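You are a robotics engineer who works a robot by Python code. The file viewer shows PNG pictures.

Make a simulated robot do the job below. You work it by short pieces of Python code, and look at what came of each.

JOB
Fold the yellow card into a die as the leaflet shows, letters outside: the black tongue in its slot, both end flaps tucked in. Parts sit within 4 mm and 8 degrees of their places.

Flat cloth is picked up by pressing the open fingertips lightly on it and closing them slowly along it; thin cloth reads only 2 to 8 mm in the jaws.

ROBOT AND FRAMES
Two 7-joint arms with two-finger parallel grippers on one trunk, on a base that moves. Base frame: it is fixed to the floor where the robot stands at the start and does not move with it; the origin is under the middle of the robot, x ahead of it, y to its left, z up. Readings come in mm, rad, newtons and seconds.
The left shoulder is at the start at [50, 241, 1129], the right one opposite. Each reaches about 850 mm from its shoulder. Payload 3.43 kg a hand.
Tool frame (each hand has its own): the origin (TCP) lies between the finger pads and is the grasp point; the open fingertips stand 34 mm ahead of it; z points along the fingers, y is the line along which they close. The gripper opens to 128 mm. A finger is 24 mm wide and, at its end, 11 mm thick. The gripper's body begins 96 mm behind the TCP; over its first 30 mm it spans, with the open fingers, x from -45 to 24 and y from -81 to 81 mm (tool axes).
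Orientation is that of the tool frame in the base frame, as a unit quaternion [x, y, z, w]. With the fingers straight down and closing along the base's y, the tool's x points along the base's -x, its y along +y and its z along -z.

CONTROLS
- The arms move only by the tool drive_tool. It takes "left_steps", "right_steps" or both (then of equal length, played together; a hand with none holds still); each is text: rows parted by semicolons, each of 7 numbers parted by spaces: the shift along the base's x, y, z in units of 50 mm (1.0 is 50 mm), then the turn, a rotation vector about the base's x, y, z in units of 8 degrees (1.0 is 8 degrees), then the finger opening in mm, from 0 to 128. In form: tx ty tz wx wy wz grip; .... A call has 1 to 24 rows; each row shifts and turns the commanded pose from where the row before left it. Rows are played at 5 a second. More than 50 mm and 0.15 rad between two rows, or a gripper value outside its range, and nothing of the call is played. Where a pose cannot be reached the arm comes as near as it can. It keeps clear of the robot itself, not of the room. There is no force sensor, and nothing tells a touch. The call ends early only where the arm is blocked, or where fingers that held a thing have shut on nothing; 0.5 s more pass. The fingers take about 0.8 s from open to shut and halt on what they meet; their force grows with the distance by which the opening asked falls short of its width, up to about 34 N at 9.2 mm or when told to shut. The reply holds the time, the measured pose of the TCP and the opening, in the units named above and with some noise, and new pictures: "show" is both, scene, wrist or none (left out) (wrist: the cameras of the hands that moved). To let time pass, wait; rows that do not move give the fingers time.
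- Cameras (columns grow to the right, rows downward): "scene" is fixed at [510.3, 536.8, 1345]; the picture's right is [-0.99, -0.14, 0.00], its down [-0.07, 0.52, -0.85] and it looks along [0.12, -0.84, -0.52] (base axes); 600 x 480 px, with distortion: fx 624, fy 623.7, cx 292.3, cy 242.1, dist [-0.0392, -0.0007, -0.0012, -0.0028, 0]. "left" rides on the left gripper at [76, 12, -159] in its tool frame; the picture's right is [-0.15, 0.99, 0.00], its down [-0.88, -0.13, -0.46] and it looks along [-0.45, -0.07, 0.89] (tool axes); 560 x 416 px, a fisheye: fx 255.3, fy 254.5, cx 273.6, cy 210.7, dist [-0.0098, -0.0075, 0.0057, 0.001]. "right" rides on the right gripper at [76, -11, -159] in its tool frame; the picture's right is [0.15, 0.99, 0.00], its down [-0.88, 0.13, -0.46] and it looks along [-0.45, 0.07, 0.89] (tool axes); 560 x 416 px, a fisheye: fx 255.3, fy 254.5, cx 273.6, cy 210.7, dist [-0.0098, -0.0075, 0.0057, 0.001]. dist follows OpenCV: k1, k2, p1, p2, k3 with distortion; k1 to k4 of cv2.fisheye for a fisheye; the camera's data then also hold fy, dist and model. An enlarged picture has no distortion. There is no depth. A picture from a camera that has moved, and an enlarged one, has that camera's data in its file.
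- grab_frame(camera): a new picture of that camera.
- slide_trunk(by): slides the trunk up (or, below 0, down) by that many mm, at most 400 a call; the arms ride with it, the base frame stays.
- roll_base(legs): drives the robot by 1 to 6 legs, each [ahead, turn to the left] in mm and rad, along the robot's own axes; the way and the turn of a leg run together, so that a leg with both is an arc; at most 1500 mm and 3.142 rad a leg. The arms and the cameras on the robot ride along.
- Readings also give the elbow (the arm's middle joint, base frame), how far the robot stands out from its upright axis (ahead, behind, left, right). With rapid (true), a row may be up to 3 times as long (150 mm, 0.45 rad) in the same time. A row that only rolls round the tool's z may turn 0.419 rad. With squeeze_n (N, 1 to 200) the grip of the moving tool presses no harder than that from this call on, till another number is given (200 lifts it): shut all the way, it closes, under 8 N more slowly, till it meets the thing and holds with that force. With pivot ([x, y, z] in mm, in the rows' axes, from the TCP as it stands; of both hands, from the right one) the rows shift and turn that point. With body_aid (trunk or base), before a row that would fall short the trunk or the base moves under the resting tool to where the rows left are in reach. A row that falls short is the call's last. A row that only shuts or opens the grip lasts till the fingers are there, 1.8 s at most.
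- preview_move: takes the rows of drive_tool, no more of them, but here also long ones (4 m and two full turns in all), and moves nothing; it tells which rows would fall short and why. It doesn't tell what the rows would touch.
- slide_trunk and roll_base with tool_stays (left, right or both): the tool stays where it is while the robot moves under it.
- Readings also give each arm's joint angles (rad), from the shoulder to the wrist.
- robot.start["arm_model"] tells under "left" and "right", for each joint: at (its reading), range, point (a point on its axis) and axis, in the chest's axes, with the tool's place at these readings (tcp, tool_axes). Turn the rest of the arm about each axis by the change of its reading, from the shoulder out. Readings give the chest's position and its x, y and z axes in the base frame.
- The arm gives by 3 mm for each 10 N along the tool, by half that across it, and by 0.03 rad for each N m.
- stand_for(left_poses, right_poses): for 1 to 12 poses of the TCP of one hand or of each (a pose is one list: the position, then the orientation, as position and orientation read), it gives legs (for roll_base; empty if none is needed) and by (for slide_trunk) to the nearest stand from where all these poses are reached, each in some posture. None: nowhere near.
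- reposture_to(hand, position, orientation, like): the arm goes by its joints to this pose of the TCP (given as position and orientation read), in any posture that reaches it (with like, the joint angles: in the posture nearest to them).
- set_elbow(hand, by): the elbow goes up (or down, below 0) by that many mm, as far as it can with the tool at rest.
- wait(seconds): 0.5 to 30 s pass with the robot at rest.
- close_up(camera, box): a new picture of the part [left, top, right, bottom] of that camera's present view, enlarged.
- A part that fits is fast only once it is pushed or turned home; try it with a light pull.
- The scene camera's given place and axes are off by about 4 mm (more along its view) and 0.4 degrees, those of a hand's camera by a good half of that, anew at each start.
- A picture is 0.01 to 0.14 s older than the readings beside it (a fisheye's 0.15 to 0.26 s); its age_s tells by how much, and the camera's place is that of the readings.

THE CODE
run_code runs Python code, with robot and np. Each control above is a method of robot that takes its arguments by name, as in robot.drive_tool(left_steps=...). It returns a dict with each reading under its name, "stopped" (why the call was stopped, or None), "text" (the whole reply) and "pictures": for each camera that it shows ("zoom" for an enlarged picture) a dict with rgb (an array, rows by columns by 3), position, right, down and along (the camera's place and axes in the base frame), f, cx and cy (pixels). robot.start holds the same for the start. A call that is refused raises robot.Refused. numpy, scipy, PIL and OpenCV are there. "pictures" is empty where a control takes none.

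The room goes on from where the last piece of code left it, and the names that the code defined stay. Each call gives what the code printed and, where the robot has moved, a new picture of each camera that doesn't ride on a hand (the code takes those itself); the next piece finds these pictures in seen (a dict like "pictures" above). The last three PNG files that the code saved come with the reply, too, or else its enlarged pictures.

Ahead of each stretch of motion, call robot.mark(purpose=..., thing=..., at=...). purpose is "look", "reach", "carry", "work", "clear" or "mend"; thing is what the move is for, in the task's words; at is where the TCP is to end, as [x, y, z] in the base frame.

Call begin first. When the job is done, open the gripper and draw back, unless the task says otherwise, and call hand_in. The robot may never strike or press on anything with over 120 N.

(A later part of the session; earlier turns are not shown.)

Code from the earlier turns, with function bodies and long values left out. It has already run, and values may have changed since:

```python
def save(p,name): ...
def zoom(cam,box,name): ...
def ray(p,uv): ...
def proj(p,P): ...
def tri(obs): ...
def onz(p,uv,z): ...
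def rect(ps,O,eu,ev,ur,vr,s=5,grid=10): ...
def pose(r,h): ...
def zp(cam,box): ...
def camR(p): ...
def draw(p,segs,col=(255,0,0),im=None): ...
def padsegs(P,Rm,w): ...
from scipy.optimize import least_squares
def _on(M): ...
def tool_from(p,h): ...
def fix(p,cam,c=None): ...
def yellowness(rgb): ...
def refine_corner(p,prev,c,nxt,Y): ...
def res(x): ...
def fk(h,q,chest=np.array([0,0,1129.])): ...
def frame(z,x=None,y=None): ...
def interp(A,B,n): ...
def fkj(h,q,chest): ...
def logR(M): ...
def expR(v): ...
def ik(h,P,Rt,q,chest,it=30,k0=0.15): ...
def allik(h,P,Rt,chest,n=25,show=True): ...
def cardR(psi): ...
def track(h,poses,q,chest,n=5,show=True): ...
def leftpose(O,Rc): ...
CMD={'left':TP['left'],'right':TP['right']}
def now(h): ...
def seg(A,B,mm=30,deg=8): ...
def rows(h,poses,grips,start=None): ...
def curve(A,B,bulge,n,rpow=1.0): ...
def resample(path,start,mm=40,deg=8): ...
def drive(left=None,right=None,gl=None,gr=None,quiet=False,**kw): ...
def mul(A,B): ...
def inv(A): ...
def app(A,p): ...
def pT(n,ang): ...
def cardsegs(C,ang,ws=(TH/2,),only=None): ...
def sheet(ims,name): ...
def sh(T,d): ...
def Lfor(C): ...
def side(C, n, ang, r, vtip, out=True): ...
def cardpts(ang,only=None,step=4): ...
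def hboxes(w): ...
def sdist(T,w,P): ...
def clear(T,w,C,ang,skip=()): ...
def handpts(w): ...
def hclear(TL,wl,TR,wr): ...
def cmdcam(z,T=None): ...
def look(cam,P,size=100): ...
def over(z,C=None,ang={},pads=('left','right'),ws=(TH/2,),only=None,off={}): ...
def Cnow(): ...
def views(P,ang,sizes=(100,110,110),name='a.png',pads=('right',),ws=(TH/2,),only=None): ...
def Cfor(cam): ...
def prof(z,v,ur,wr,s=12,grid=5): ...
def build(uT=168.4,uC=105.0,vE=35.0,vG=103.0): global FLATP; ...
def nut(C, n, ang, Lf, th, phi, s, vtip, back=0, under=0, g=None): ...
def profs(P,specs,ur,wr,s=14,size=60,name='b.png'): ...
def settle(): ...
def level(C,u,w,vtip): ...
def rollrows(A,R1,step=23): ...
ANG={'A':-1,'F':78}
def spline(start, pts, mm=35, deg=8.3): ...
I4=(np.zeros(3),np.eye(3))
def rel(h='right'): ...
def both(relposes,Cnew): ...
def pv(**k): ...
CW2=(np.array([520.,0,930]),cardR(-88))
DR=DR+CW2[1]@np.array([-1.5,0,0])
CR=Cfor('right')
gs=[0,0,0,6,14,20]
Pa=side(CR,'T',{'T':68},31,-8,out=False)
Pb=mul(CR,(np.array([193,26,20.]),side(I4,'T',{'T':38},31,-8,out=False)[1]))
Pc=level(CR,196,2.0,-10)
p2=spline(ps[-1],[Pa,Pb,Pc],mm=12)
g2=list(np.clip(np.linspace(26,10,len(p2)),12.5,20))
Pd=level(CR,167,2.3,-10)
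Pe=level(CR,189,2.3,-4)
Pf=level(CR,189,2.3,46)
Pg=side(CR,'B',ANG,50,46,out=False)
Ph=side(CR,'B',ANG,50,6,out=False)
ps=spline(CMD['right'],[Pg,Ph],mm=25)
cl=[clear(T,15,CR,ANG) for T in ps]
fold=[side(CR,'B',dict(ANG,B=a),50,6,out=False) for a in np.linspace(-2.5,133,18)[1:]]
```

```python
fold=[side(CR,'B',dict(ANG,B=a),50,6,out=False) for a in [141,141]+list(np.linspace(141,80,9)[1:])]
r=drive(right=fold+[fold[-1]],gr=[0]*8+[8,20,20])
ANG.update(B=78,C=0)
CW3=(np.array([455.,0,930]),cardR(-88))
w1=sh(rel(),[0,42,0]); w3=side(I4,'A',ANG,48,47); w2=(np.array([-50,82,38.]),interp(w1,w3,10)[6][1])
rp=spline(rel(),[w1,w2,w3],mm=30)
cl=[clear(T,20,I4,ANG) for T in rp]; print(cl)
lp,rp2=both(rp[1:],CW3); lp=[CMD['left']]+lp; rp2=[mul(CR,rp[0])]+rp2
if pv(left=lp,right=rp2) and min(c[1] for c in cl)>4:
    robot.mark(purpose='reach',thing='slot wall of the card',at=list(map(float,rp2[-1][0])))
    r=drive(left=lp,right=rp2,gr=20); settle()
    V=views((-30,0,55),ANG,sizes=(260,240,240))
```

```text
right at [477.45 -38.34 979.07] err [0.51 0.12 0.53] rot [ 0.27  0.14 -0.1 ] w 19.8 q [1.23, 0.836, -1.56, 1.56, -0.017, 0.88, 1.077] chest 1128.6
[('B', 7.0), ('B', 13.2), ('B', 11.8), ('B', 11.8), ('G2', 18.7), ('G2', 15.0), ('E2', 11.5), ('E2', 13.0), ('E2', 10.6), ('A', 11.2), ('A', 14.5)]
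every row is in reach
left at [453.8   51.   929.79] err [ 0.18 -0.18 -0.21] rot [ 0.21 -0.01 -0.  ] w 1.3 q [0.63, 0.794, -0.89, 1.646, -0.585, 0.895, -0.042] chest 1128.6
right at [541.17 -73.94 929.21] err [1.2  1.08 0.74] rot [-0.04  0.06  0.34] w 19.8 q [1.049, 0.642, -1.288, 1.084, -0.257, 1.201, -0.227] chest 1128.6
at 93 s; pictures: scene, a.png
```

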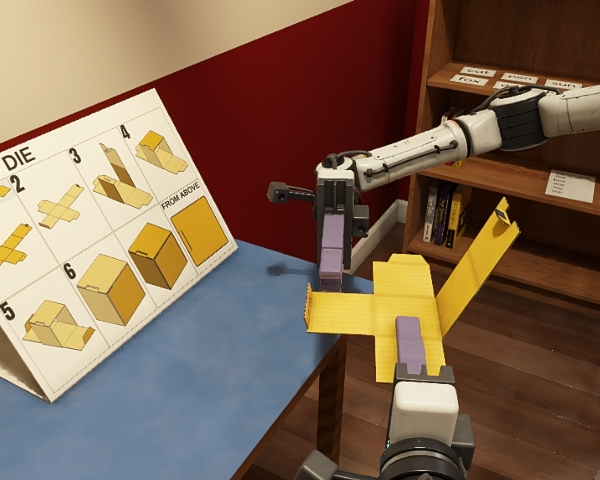

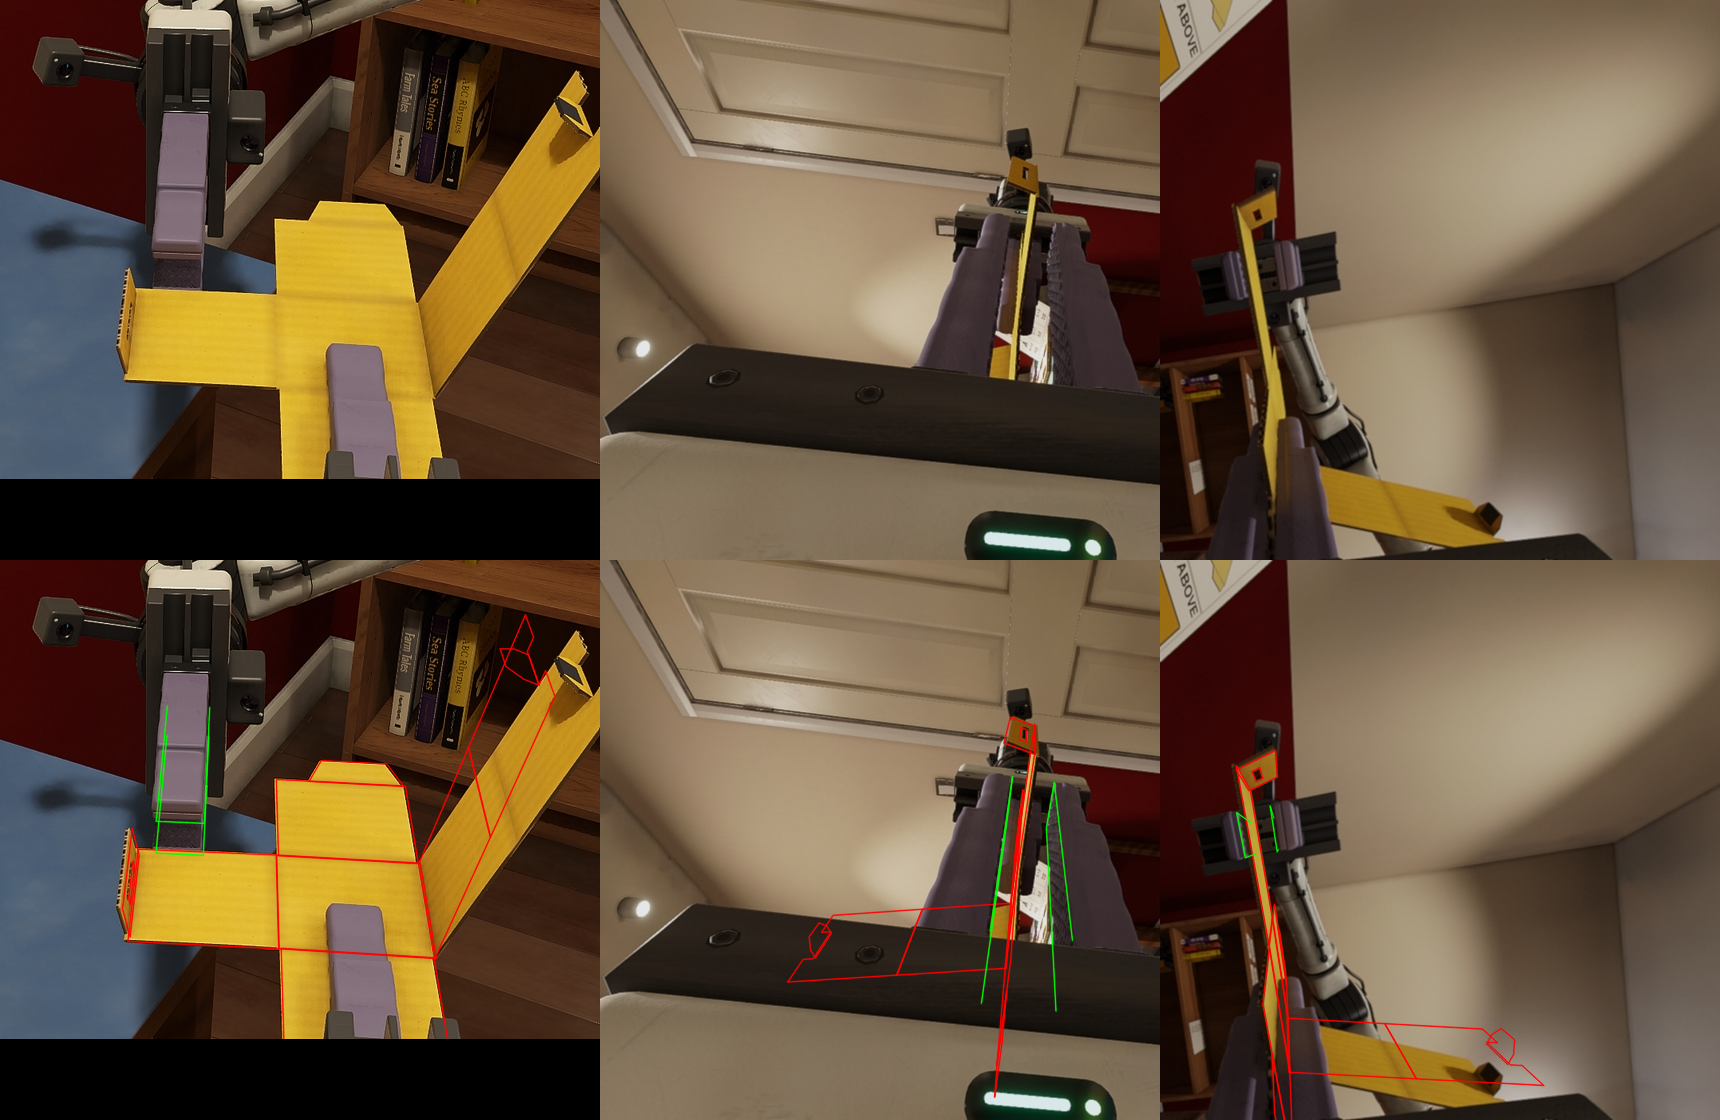

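```python
ANG.update(B=69); DR=DR+CW2[1]@np.array([1.0,0,-0.3]); CR=Cfor('right')
Ph=side(CR,'A',ANG,48,6)
angs=list(np.linspace(-1,140,18)[1:])+[140]+list(np.linspace(140,77,9)[1:])
fold=[side(CR,'A',dict(ANG,A=a),48,6) for a in angs]
print(min(clear(T,1.7,CR,dict(ANG,A=a),skip=('A',))[1] for T,a in zip(fold[:18:2],angs[:18:2])))
ps=seg(CMD['right'],Ph,21)
if pv(right=ps+fold):
    r=drive(right=ps+[Ph],gr=[16,14,0],squeeze_n=10)
    robot.mark(purpose='work',thing='slot wall of the card',at=list(map(float,fold[-1][0])))
    r=drive(right=fold+[fold[-1]],gr=[0]*(len(fold)-2)+[8,20,20])
    ANG.update(A=76)
    To=sh(CMD['right'],42*CR[1][:,1]); Pi=side(CR,'C',ANG,36,47)
    ps=spline(CMD['right'],[To,Pi],mm=25); print([clear(T,20,CR,ANG) for T in ps])
    robot.mark(purpose='reach',thing='lid of the card',at=list(map(float,Pi[0])))
    r=drive(right=ps,gr=20); settle()
    V=views((10,0,70),ANG,sizes=(240,240,240))
    profs((-42,68),[('left',-31.4),('scene',-31.4)],(-65,-25),(50,90),size=70)
```

```text
7.5
every row is in reach
right at [537.6  -33.65 928.58] err [0.06 0.42 0.42] rot [-0.03 -0.11 -0.14] w 1.0 q [1.038, 0.593, -1.29, 1.136, -0.276, 1.094, -0.22] chest 1128.6
right at [500.08 -34.73 977.45] err [-0.28  0.65  1.68] rot [-0.01  0.09  0.08] w 20.1 q [0.897, 0.688, -1.009, 1.438, -0.52, 1.009, -1.325] chest 1128.4
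[('A', 8.5), ('A', 14.4), ('A', 13.0), ('F', 17.3), ('F', 28.6), ('B', 16.4), ('C', 11.5), ('C', 14.5)]
right at [ 382.22  -80.23 1030.16] err [-0.87  0.27  2.2 ] rot [-0.47  0.15 -0.  ] w 20.1 q [0.625, 1.054, -0.756, 2.002, -0.51, 0.871, -1.777] chest 1128.8
at 104 s; pictures: scene, a.png, b.png
```

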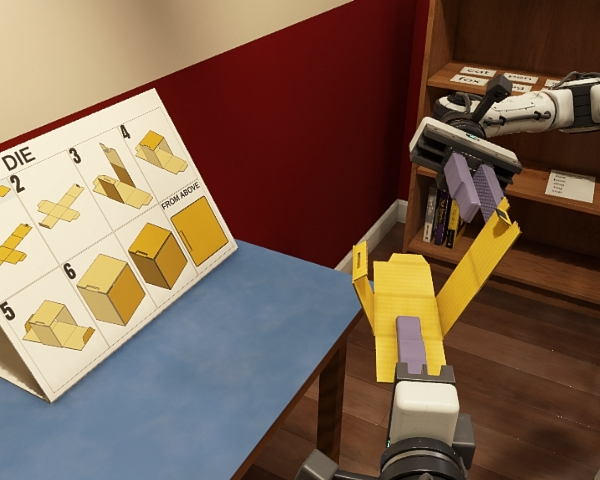

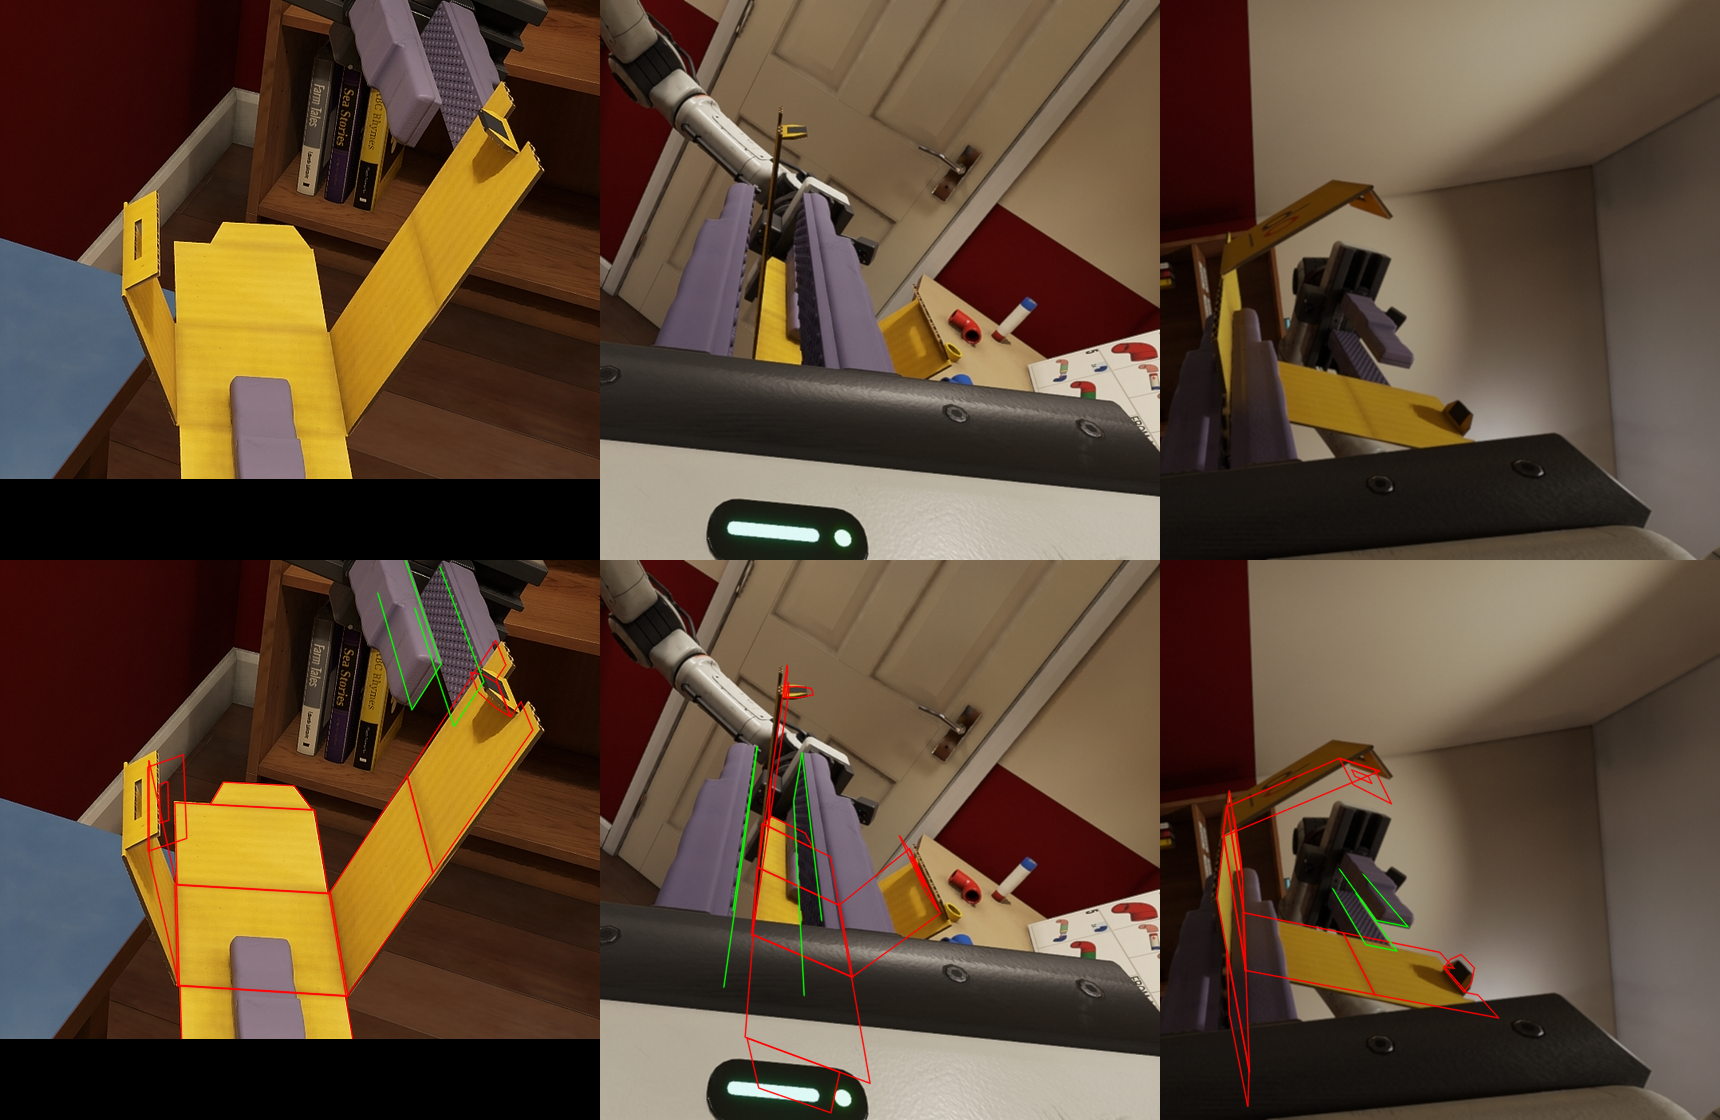

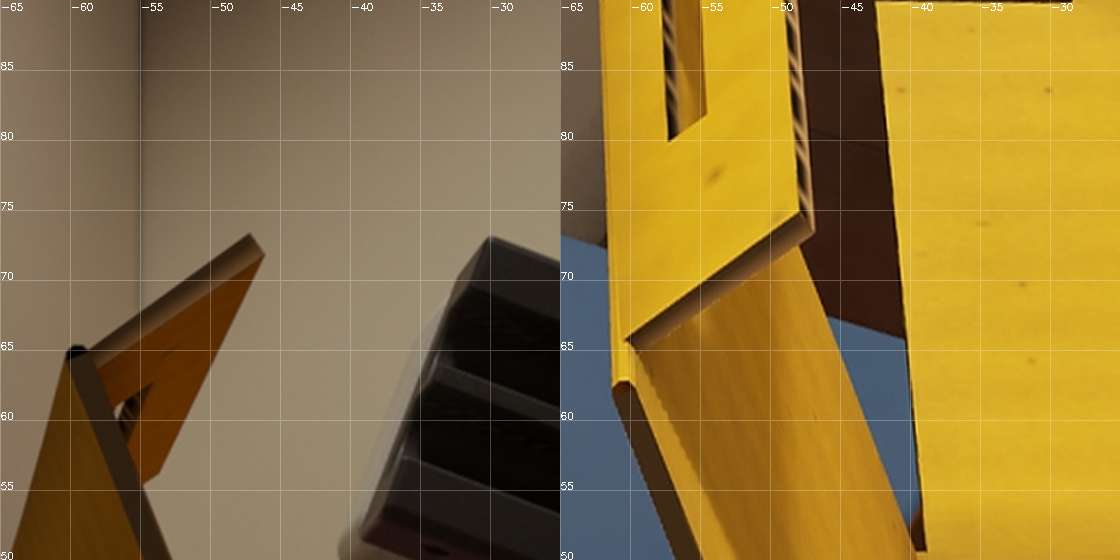

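```python
ANG.update(A=68.3,F=76,B=68,C=-1)
def p2d(n,ang,u,w=0.0): return app(pT(n,ang),(u,0,w))[[0,2]]
def lid_for(target,ang,u=183.4,w=0.85,n='T'):
    f=lambda x:p2d(n,dict(ang,B=x[0],C=x[1]),u,w)-target
    s=least_squares(f,[95,72]); return dict(ang,B=float(s.x[0]),C=float(s.x[1]))
RL_=36; VL_=6
def lidT(a): return side(Cfor('right'),'C',a,RL_,VL_)
slot=lambda a:p2d('F',a,-110.45,-0.85)
a_pre=lid_for(slot(ANG)+[0.5,5],ANG); print(slot(ANG),a_pre)
def apath(a0,a1,deg=8.3):
    n=int(np.ceil(max(abs(a1['B']+a1['C']-a0['B']-a0['C']),abs(a1['B']-a0['B']))/deg)); return [dict(a1,B=a0['B']+(a1['B']-a0['B'])*t,C=a0['C']+(a1['C']-a0['C'])*t) for t in np.linspace(0,1,n+1)[1:]]
a1=dict(ANG,C=141); a2=dict(ANG,B=78,C=80); a3=dict(ANG,B=98,C=60)
pa=apath(ANG,a1); pb=apath(a1,a2)+apath(a2,a3)+apath(a3,a_pre,4)
print([np.round(p2d('T',a,183.4)).tolist() for a in pb], 'F tip',p2d('F',ANG,-119.7,-0.85))
Ph=lidT(ANG); ps=seg(CMD['right'],Ph,21)
if pv(right=ps+[lidT(a) for a in pa+pb]):
    r=drive(right=ps+[Ph],gr=[18,16,0],squeeze_n=15)
    robot.mark(purpose='work',thing='lid of the card',at=list(map(float,lidT(a_pre)[0])))
    r=drive(right=[lidT(a) for a in pa],gr=0); robot.wait(seconds=2.5)
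    V=views((10,0,50),a1,sizes=(200,220,220))
```

```text
[-54.94  68.32] {'A': 68.3, 'F': 76, 'T': 81, 'B': 109.05841213668792, 'C': 52.42673838068285}
[[3.0, 28.0], [-3.0, 36.0], [-8.0, 44.0], [-12.0, 53.0], [-15.0, 62.0], [-16.0, 71.0], [-17.0, 80.0], [-25.0, 81.0], [-33.0, 82.0], [-41.0, 81.0], [-46.0, 79.0], [-51.0, 76.0], [-55.0, 74.0]] F tip [-47.43  73.72]
every row is in reach
right at [ 379.86  -38.81 1028.89] err [0.51 0.79 1.85] rot [0.02 0.15 0.09] w 0.8 q [0.668, 0.956, -0.819, 2.032, -0.613, 0.771, -1.737] chest 1128.8
right at [424.74 -36.68 976.59] err [-0.13  1.34  0.14] rot [0.16 0.3  0.51] w 0.8 q [1.089, 0.942, -1.435, 1.778, -0.134, 0.784, 0.237] chest 1128.7
at 112 s; pictures: scene, a.png
```

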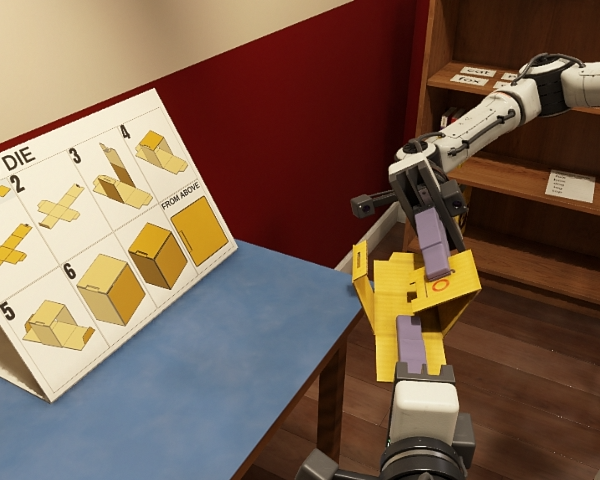

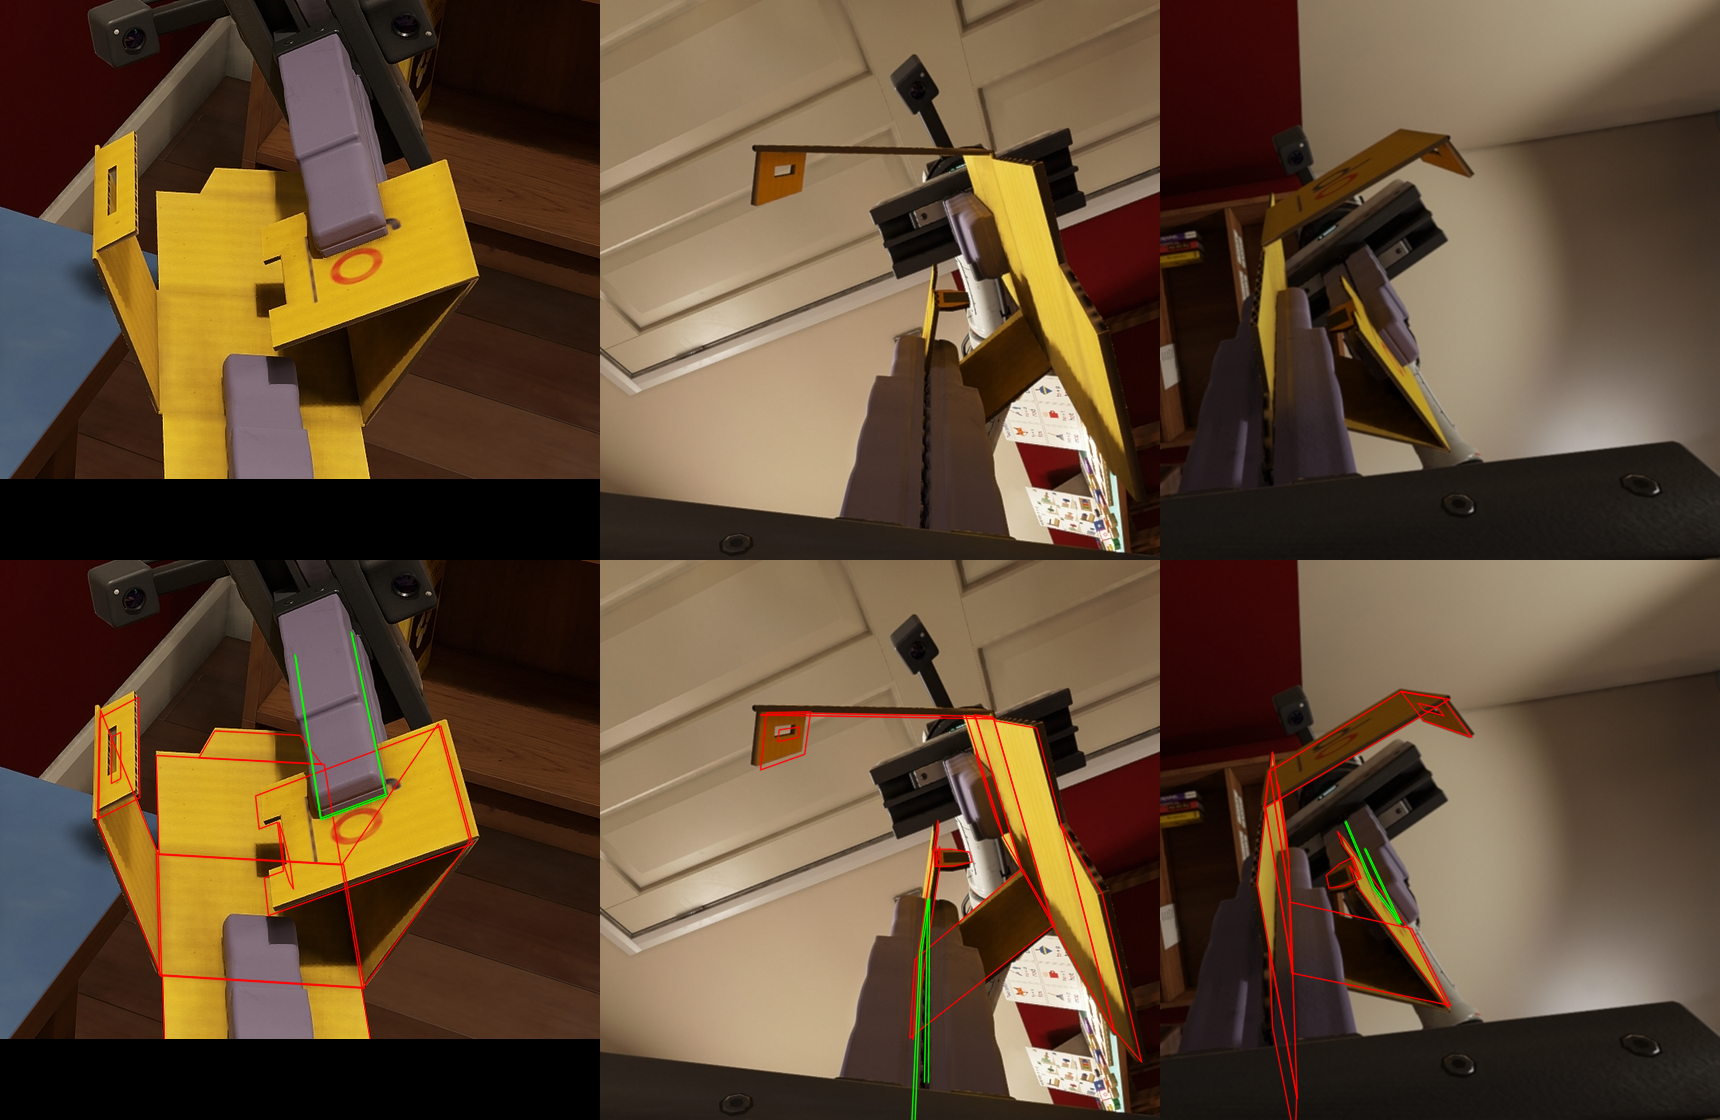

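```python
a3=dict(ANG,B=100,C=57)
pb=apath(a1,a2)+apath(a2,a3)+apath(a3,a_pre,4)
r=drive(right=[lidT(a) for a in pb],gr=0); settle()
V=views((-52,0,72),a_pre,sizes=(80,80,80))
profs((-52,72),[('left',-7.7),('scene',-7.7),('right',7.7)],(-72,-32),(55,95),size=70)
```

```text
right at [ 477.44  -35.4  1008.03] err [0.87 0.81 1.43] rot [-0.02  0.1   0.17] w 0.8 q [1.066, 0.826, -1.239, 1.602, -0.302, 0.881, -0.374] chest 1128.8
at 116 s; pictures: scene, a.png, b.png
```

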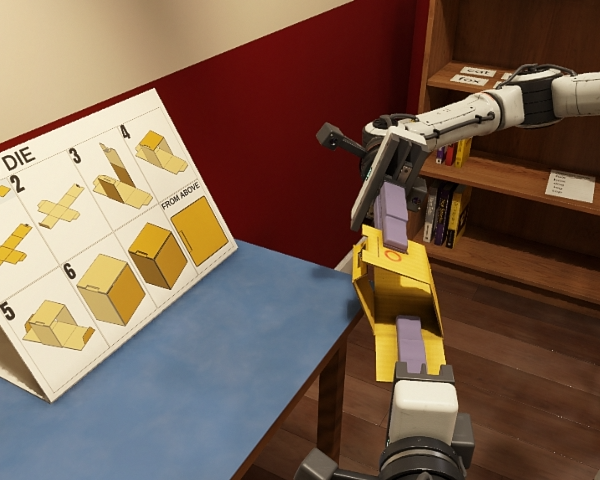

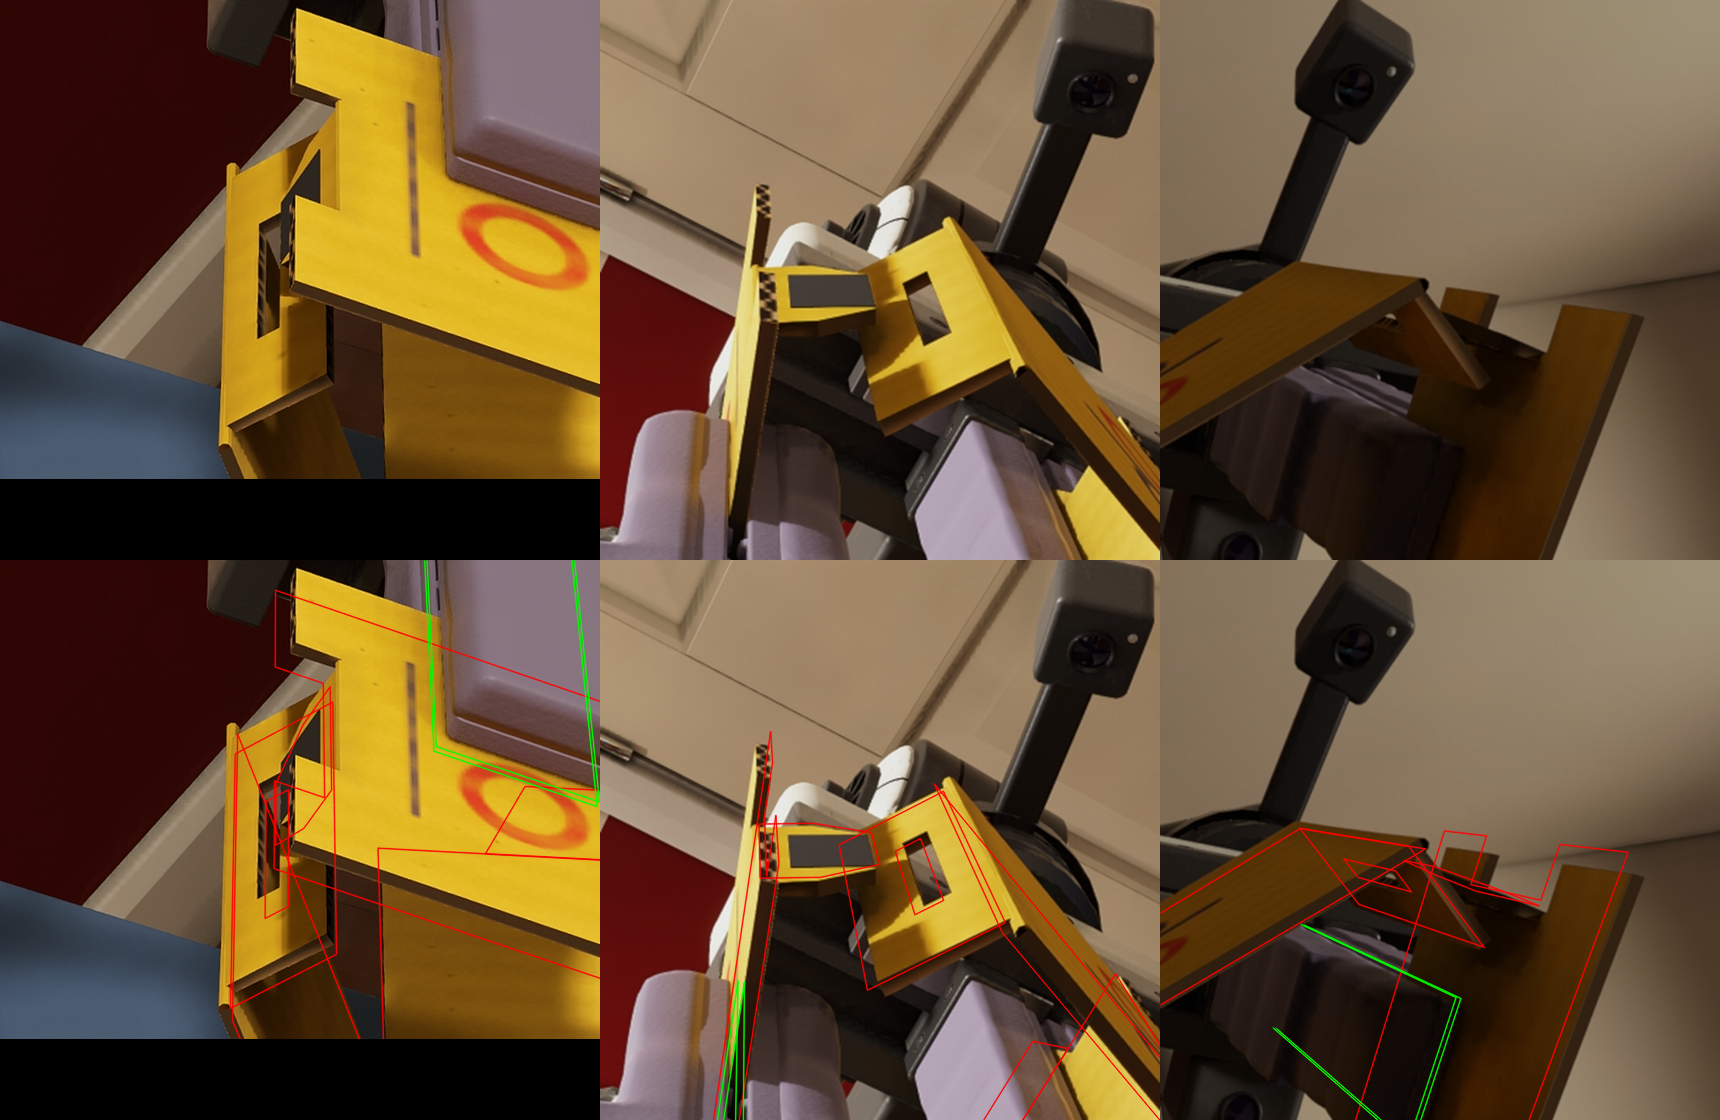

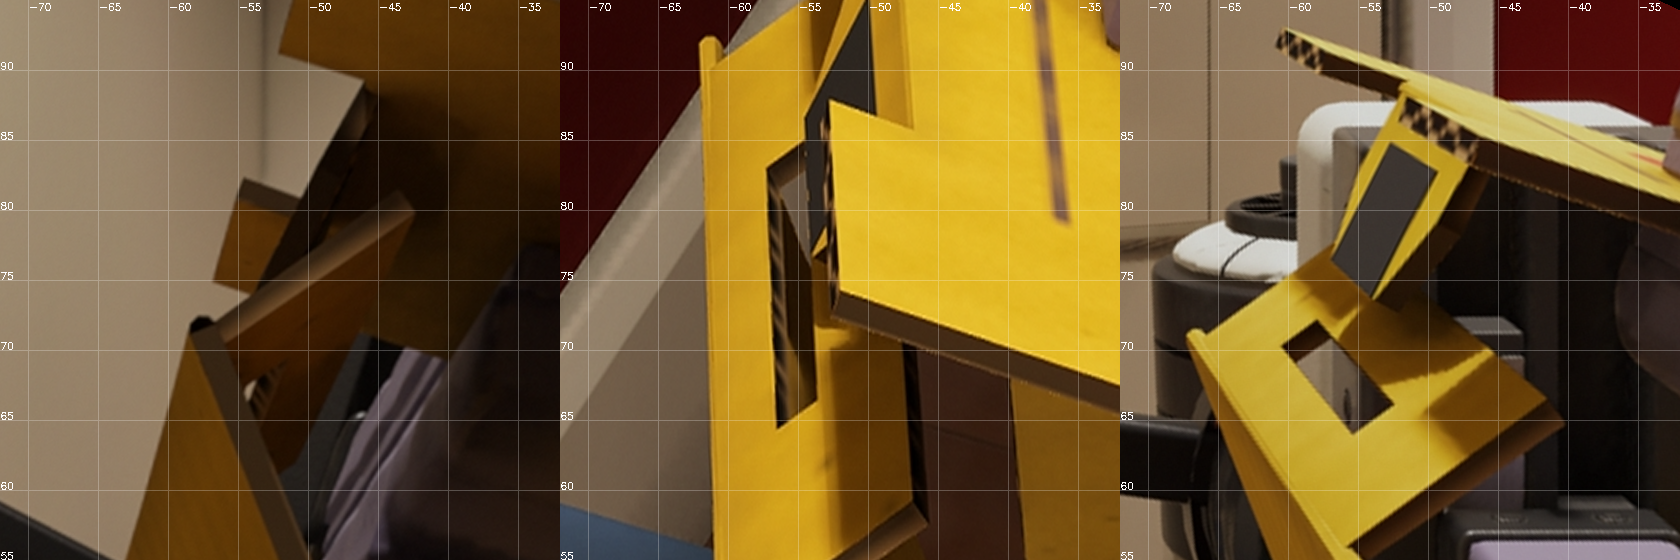

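```python
s0=slot(ANG)
aa=[lid_for(s0+[0.5,5]+np.array(d),ANG) for d in ((-1.6,-2.5),(-2.5,-5.2),(-3.0,-7.3))]
robot.mark(purpose='work',thing='black tongue into its slot',at=list(map(float,lidT(dict(ANG,B=90,C=90))[0])))
r=drive(right=[lidT(a) for a in aa],gr=0); settle(); acur=aa[-1]; print(acur)
def slotview(P,size=50):
    z=look('right',app(Cfor('right'),(P[0],5,P[1])),size); z2=look('scene',app(Cfor('scene'),(P[0],-20,P[1])),70); z3=look('left',app(Cnow(),(P[0],-25,P[1])),70)
    ur=(P[0]-18,P[0]+18); wr=(P[1]-18,P[1]+18)
    sheet([prof(z,7.7,ur,wr,s=20),prof(z2,-31.4,ur,wr,s=14),prof(z3,-31.4,ur,wr,s=14)],'a.png')
    print('right cam in card frame',app(inv(Cfor('right')),cmdcam(z)['position']))
slotview((-52,70))
```

```text
right at [ 482.53  -34.   1003.8 ] err [2.4  2.09 1.46] rot [-0.   -0.04  0.38] w 0.8 q [1.079, 0.813, -1.26, 1.574, -0.286, 0.895, -0.3] chest 1128.8
{'A': 68.3, 'F': 76, 'T': 81, 'B': 111.34475760080419, 'C': 55.57238741384565}
right cam in card frame [-100.14  202.28   99.62]
at 117 s; pictures: scene, a.png
```

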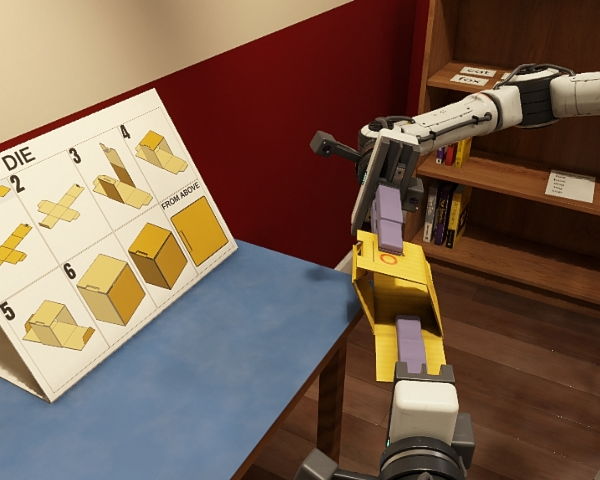

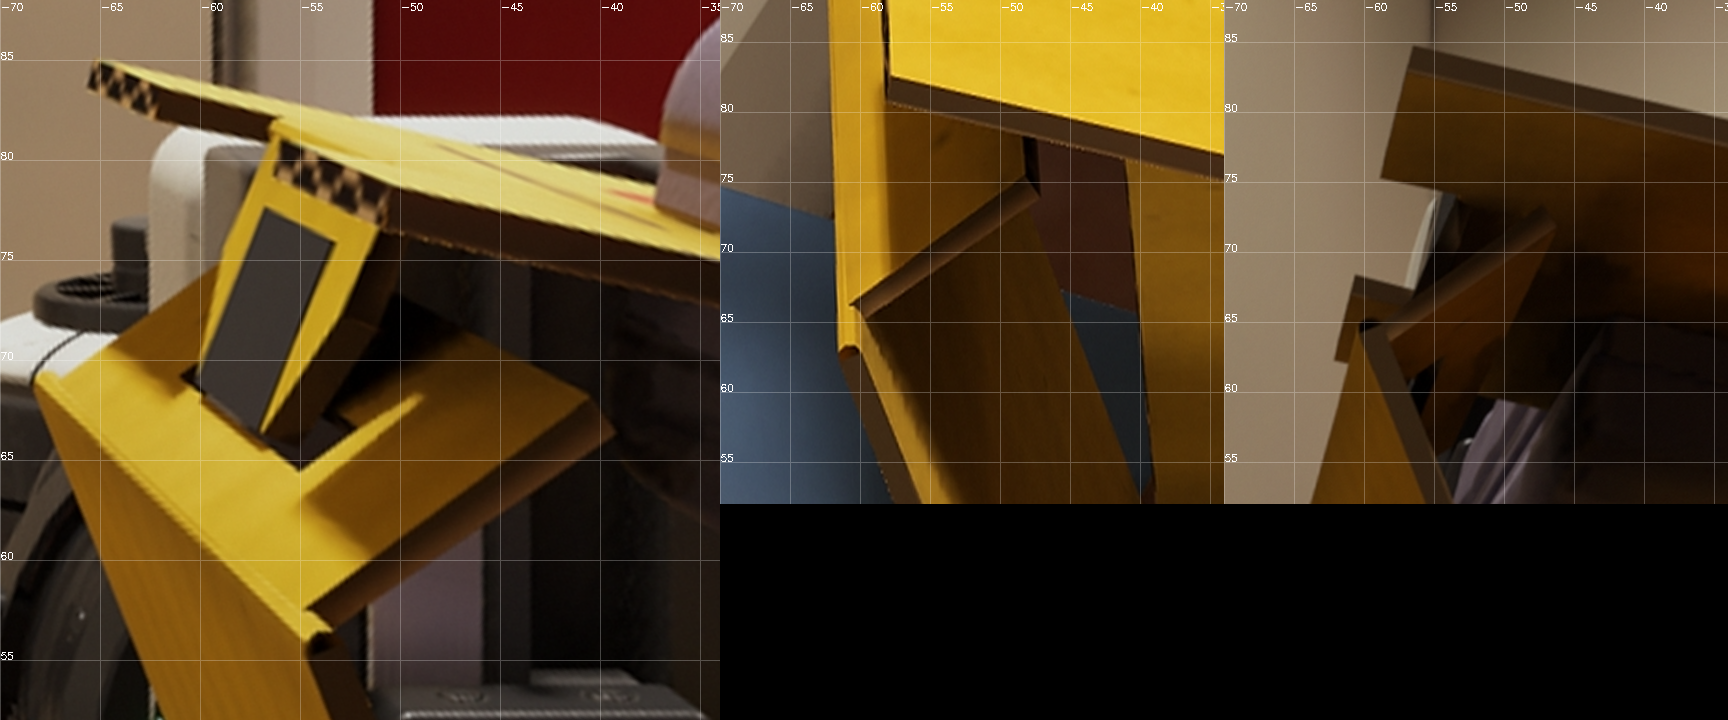

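```python
H0=p2d('C',acur,169.0)
edge=lambda A,F=76:p2d('F',{'A':A,'F':F},-112.3,-0.85)
def goH(Hs):
    global acur
    aa=[lid_for(np.array(H),ANG,u=169.0,w=0,n='C') for H in Hs]
    r=drive(right=[lidT(a) for a in aa],gr=0); settle(); acur=aa[-1]; print(acur,Hs[-1])
Hs=[H0+edge(68.3+10*t,76+t)-edge(68.3)+np.array([2.2,-0.9])*min(1,1.5*t) for t in np.linspace(0,1,6)[1:]]
goH(Hs); slotview((-40,72))
```

```text
right at [ 466.62  -35.67 1006.22] err [1.36 0.93 1.47] rot [ 0.22 -0.23  0.4 ] w 0.8 q [1.065, 0.852, -1.262, 1.644, -0.276, 0.862, -0.267] chest 1128.8
{'A': 68.3, 'F': 76, 'T': 81, 'B': 98.4256000752487, 'C': 71.17451152837013} [-38.21  80.8 ]
right cam in card frame [-86.41 202.28  98.5 ]
at 119 s; pictures: scene, a.png
```

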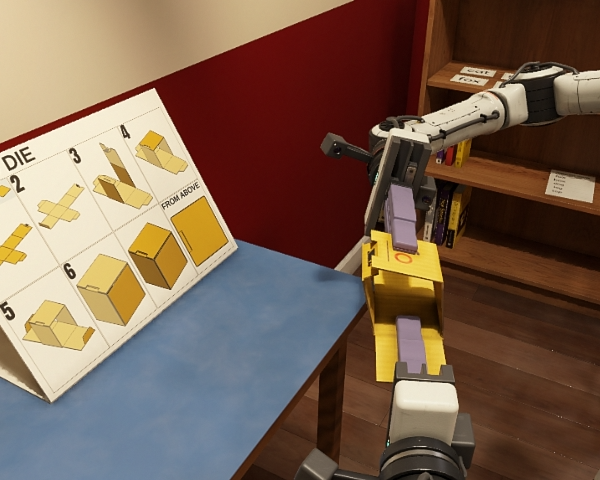

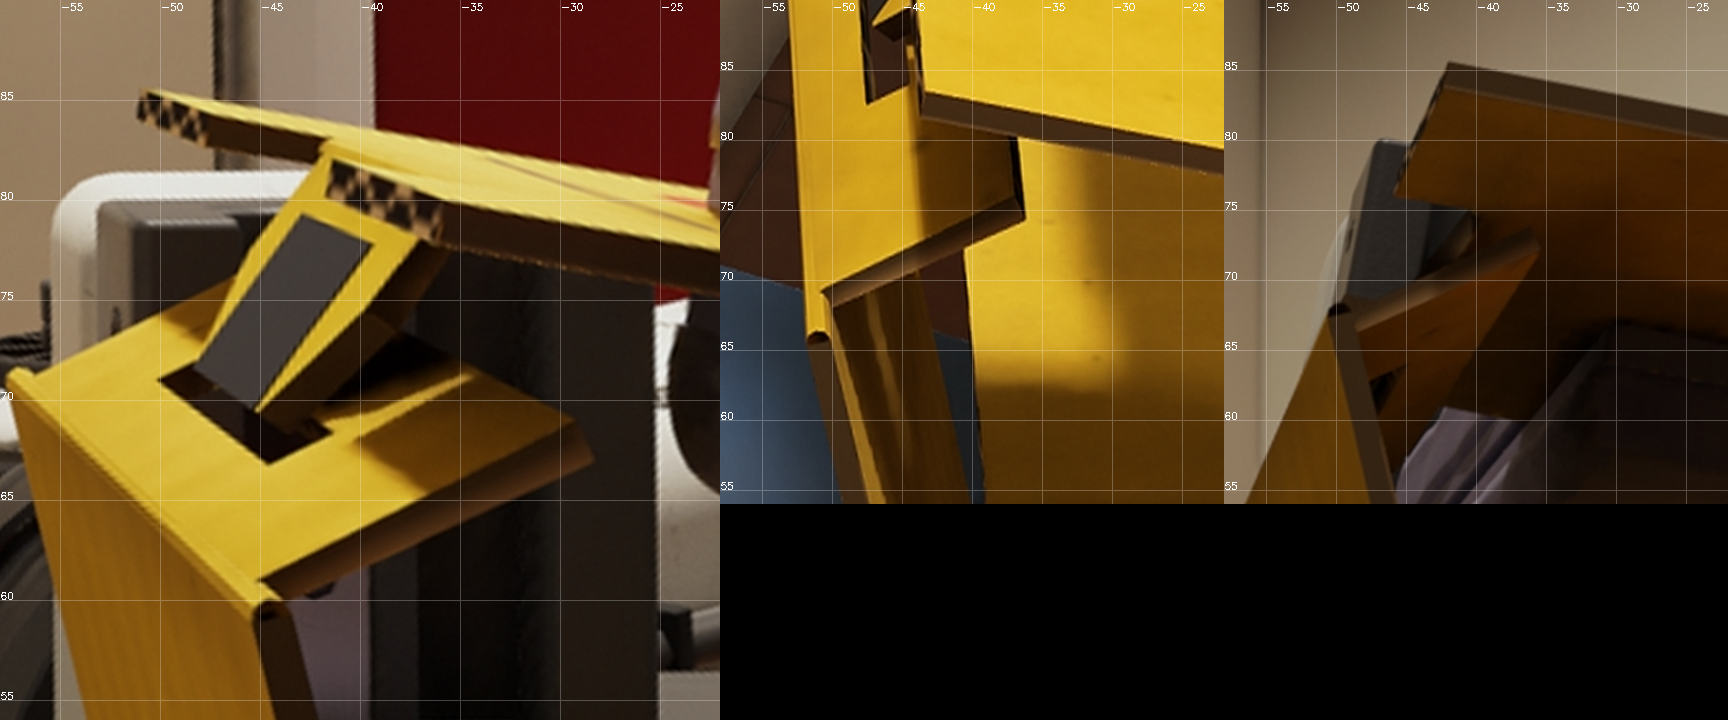

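```python
H1=np.array(Hs[-1])
Hs=[H1+d for d in (np.array([0.3,-1.2]),np.array([3.5,-1.4]),np.array([7,-1.6]))]
goH(Hs); slotview((-35,72))
```

```text
right at [ 458.56  -36.17 1005.47] err [0.47 0.68 1.33] rot [ 0.32 -0.2   0.46] w 0.8 q [1.059, 0.869, -1.269, 1.676, -0.267, 0.848, -0.239] chest 1128.8
{'A': 68.3, 'F': 76, 'T': 81, 'B': 92.35660611772578, 'C': 79.32711292174609} [-31.21  79.2 ]
right cam in card frame [-80.02 202.28  95.14]
at 121 s; pictures: scene, a.png
```

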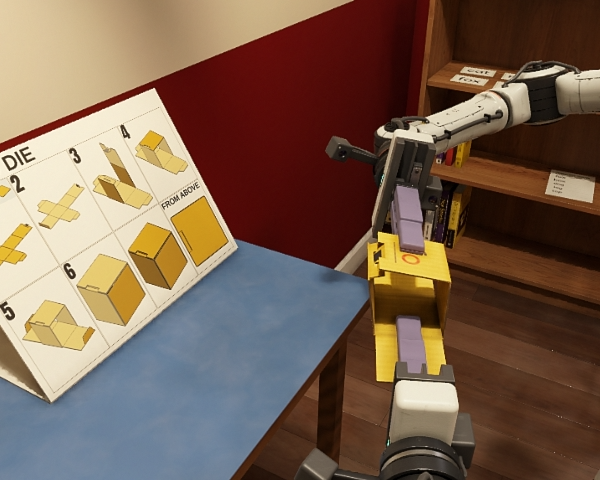

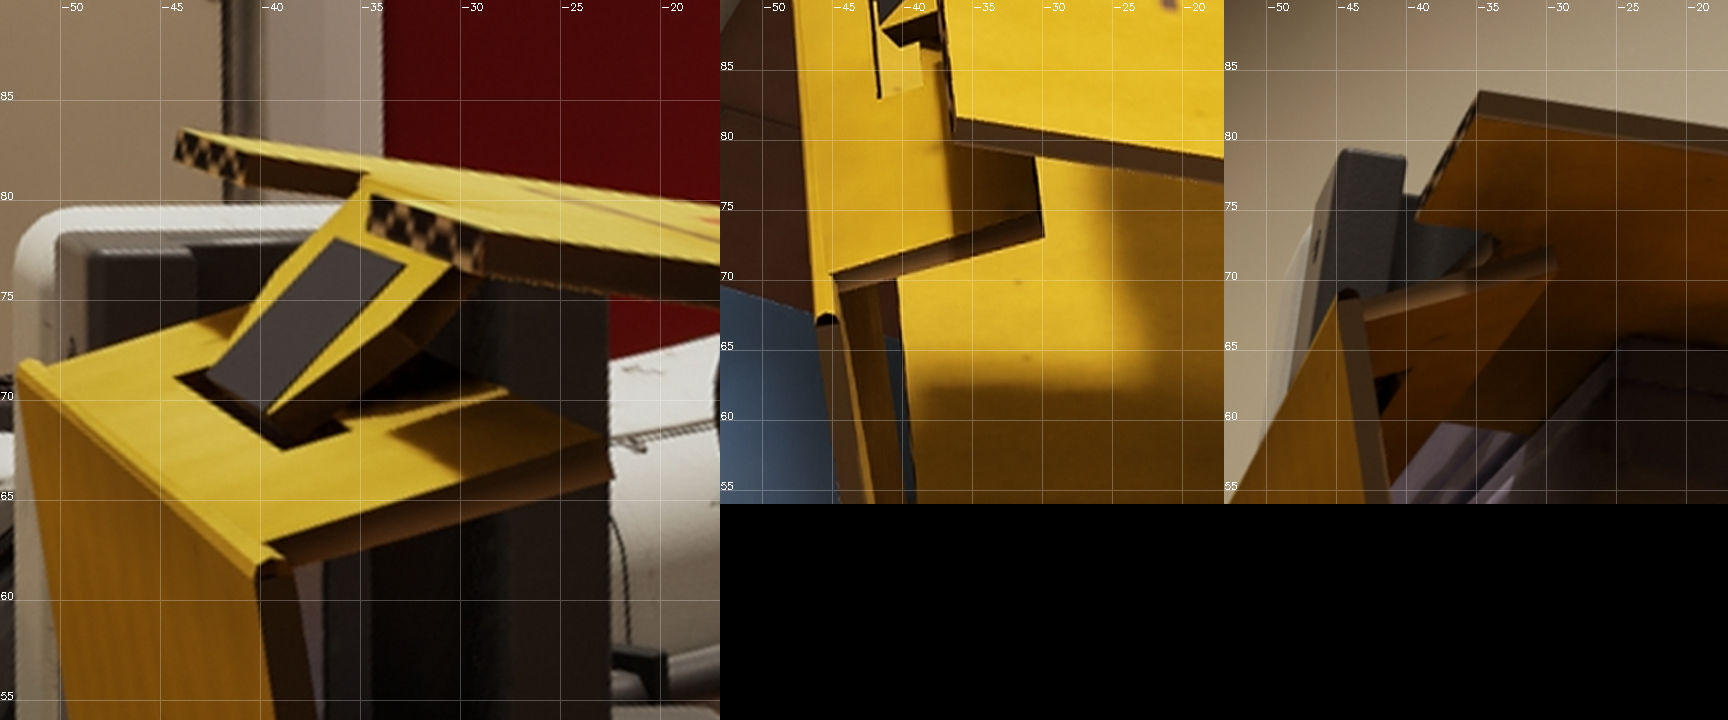

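```python
H2=np.array(Hs[-1])
aa=[lid_for(H2+np.array(d),ANG,u=169.0,w=0,n='C') for d in ((-6,2),(-10,6),(-7,13))]
a_rest=dict(ANG,B=69,C=76)
aa+=apath(aa[-1],a_rest,7)
robot.mark(purpose='mend',thing='lid of the card',at=list(map(float,lidT(a_rest)[0])))
r=drive(right=[lidT(a) for a in aa],gr=0); settle(); acur=a_rest
V=views((-20,0,70),a_rest,sizes=(200,200,200))
tp=p2d('T',a_rest,176)
profs(tp,[('right',7.7),('left',-7.7)],(tp[0]-20,tp[0]+20),(tp[1]-20,tp[1]+20),size=60)
```

```text
right at [ 424.68  -38.2  1016.5 ] err [ 0.66 -0.15  1.5 ] rot [ 0.16 -0.18  0.38] w 0.8 q [0.948, 0.937, -1.14, 1.84, -0.368, 0.791, -0.607] chest 1128.8
at 123 s; pictures: scene, a.png, b.png
```

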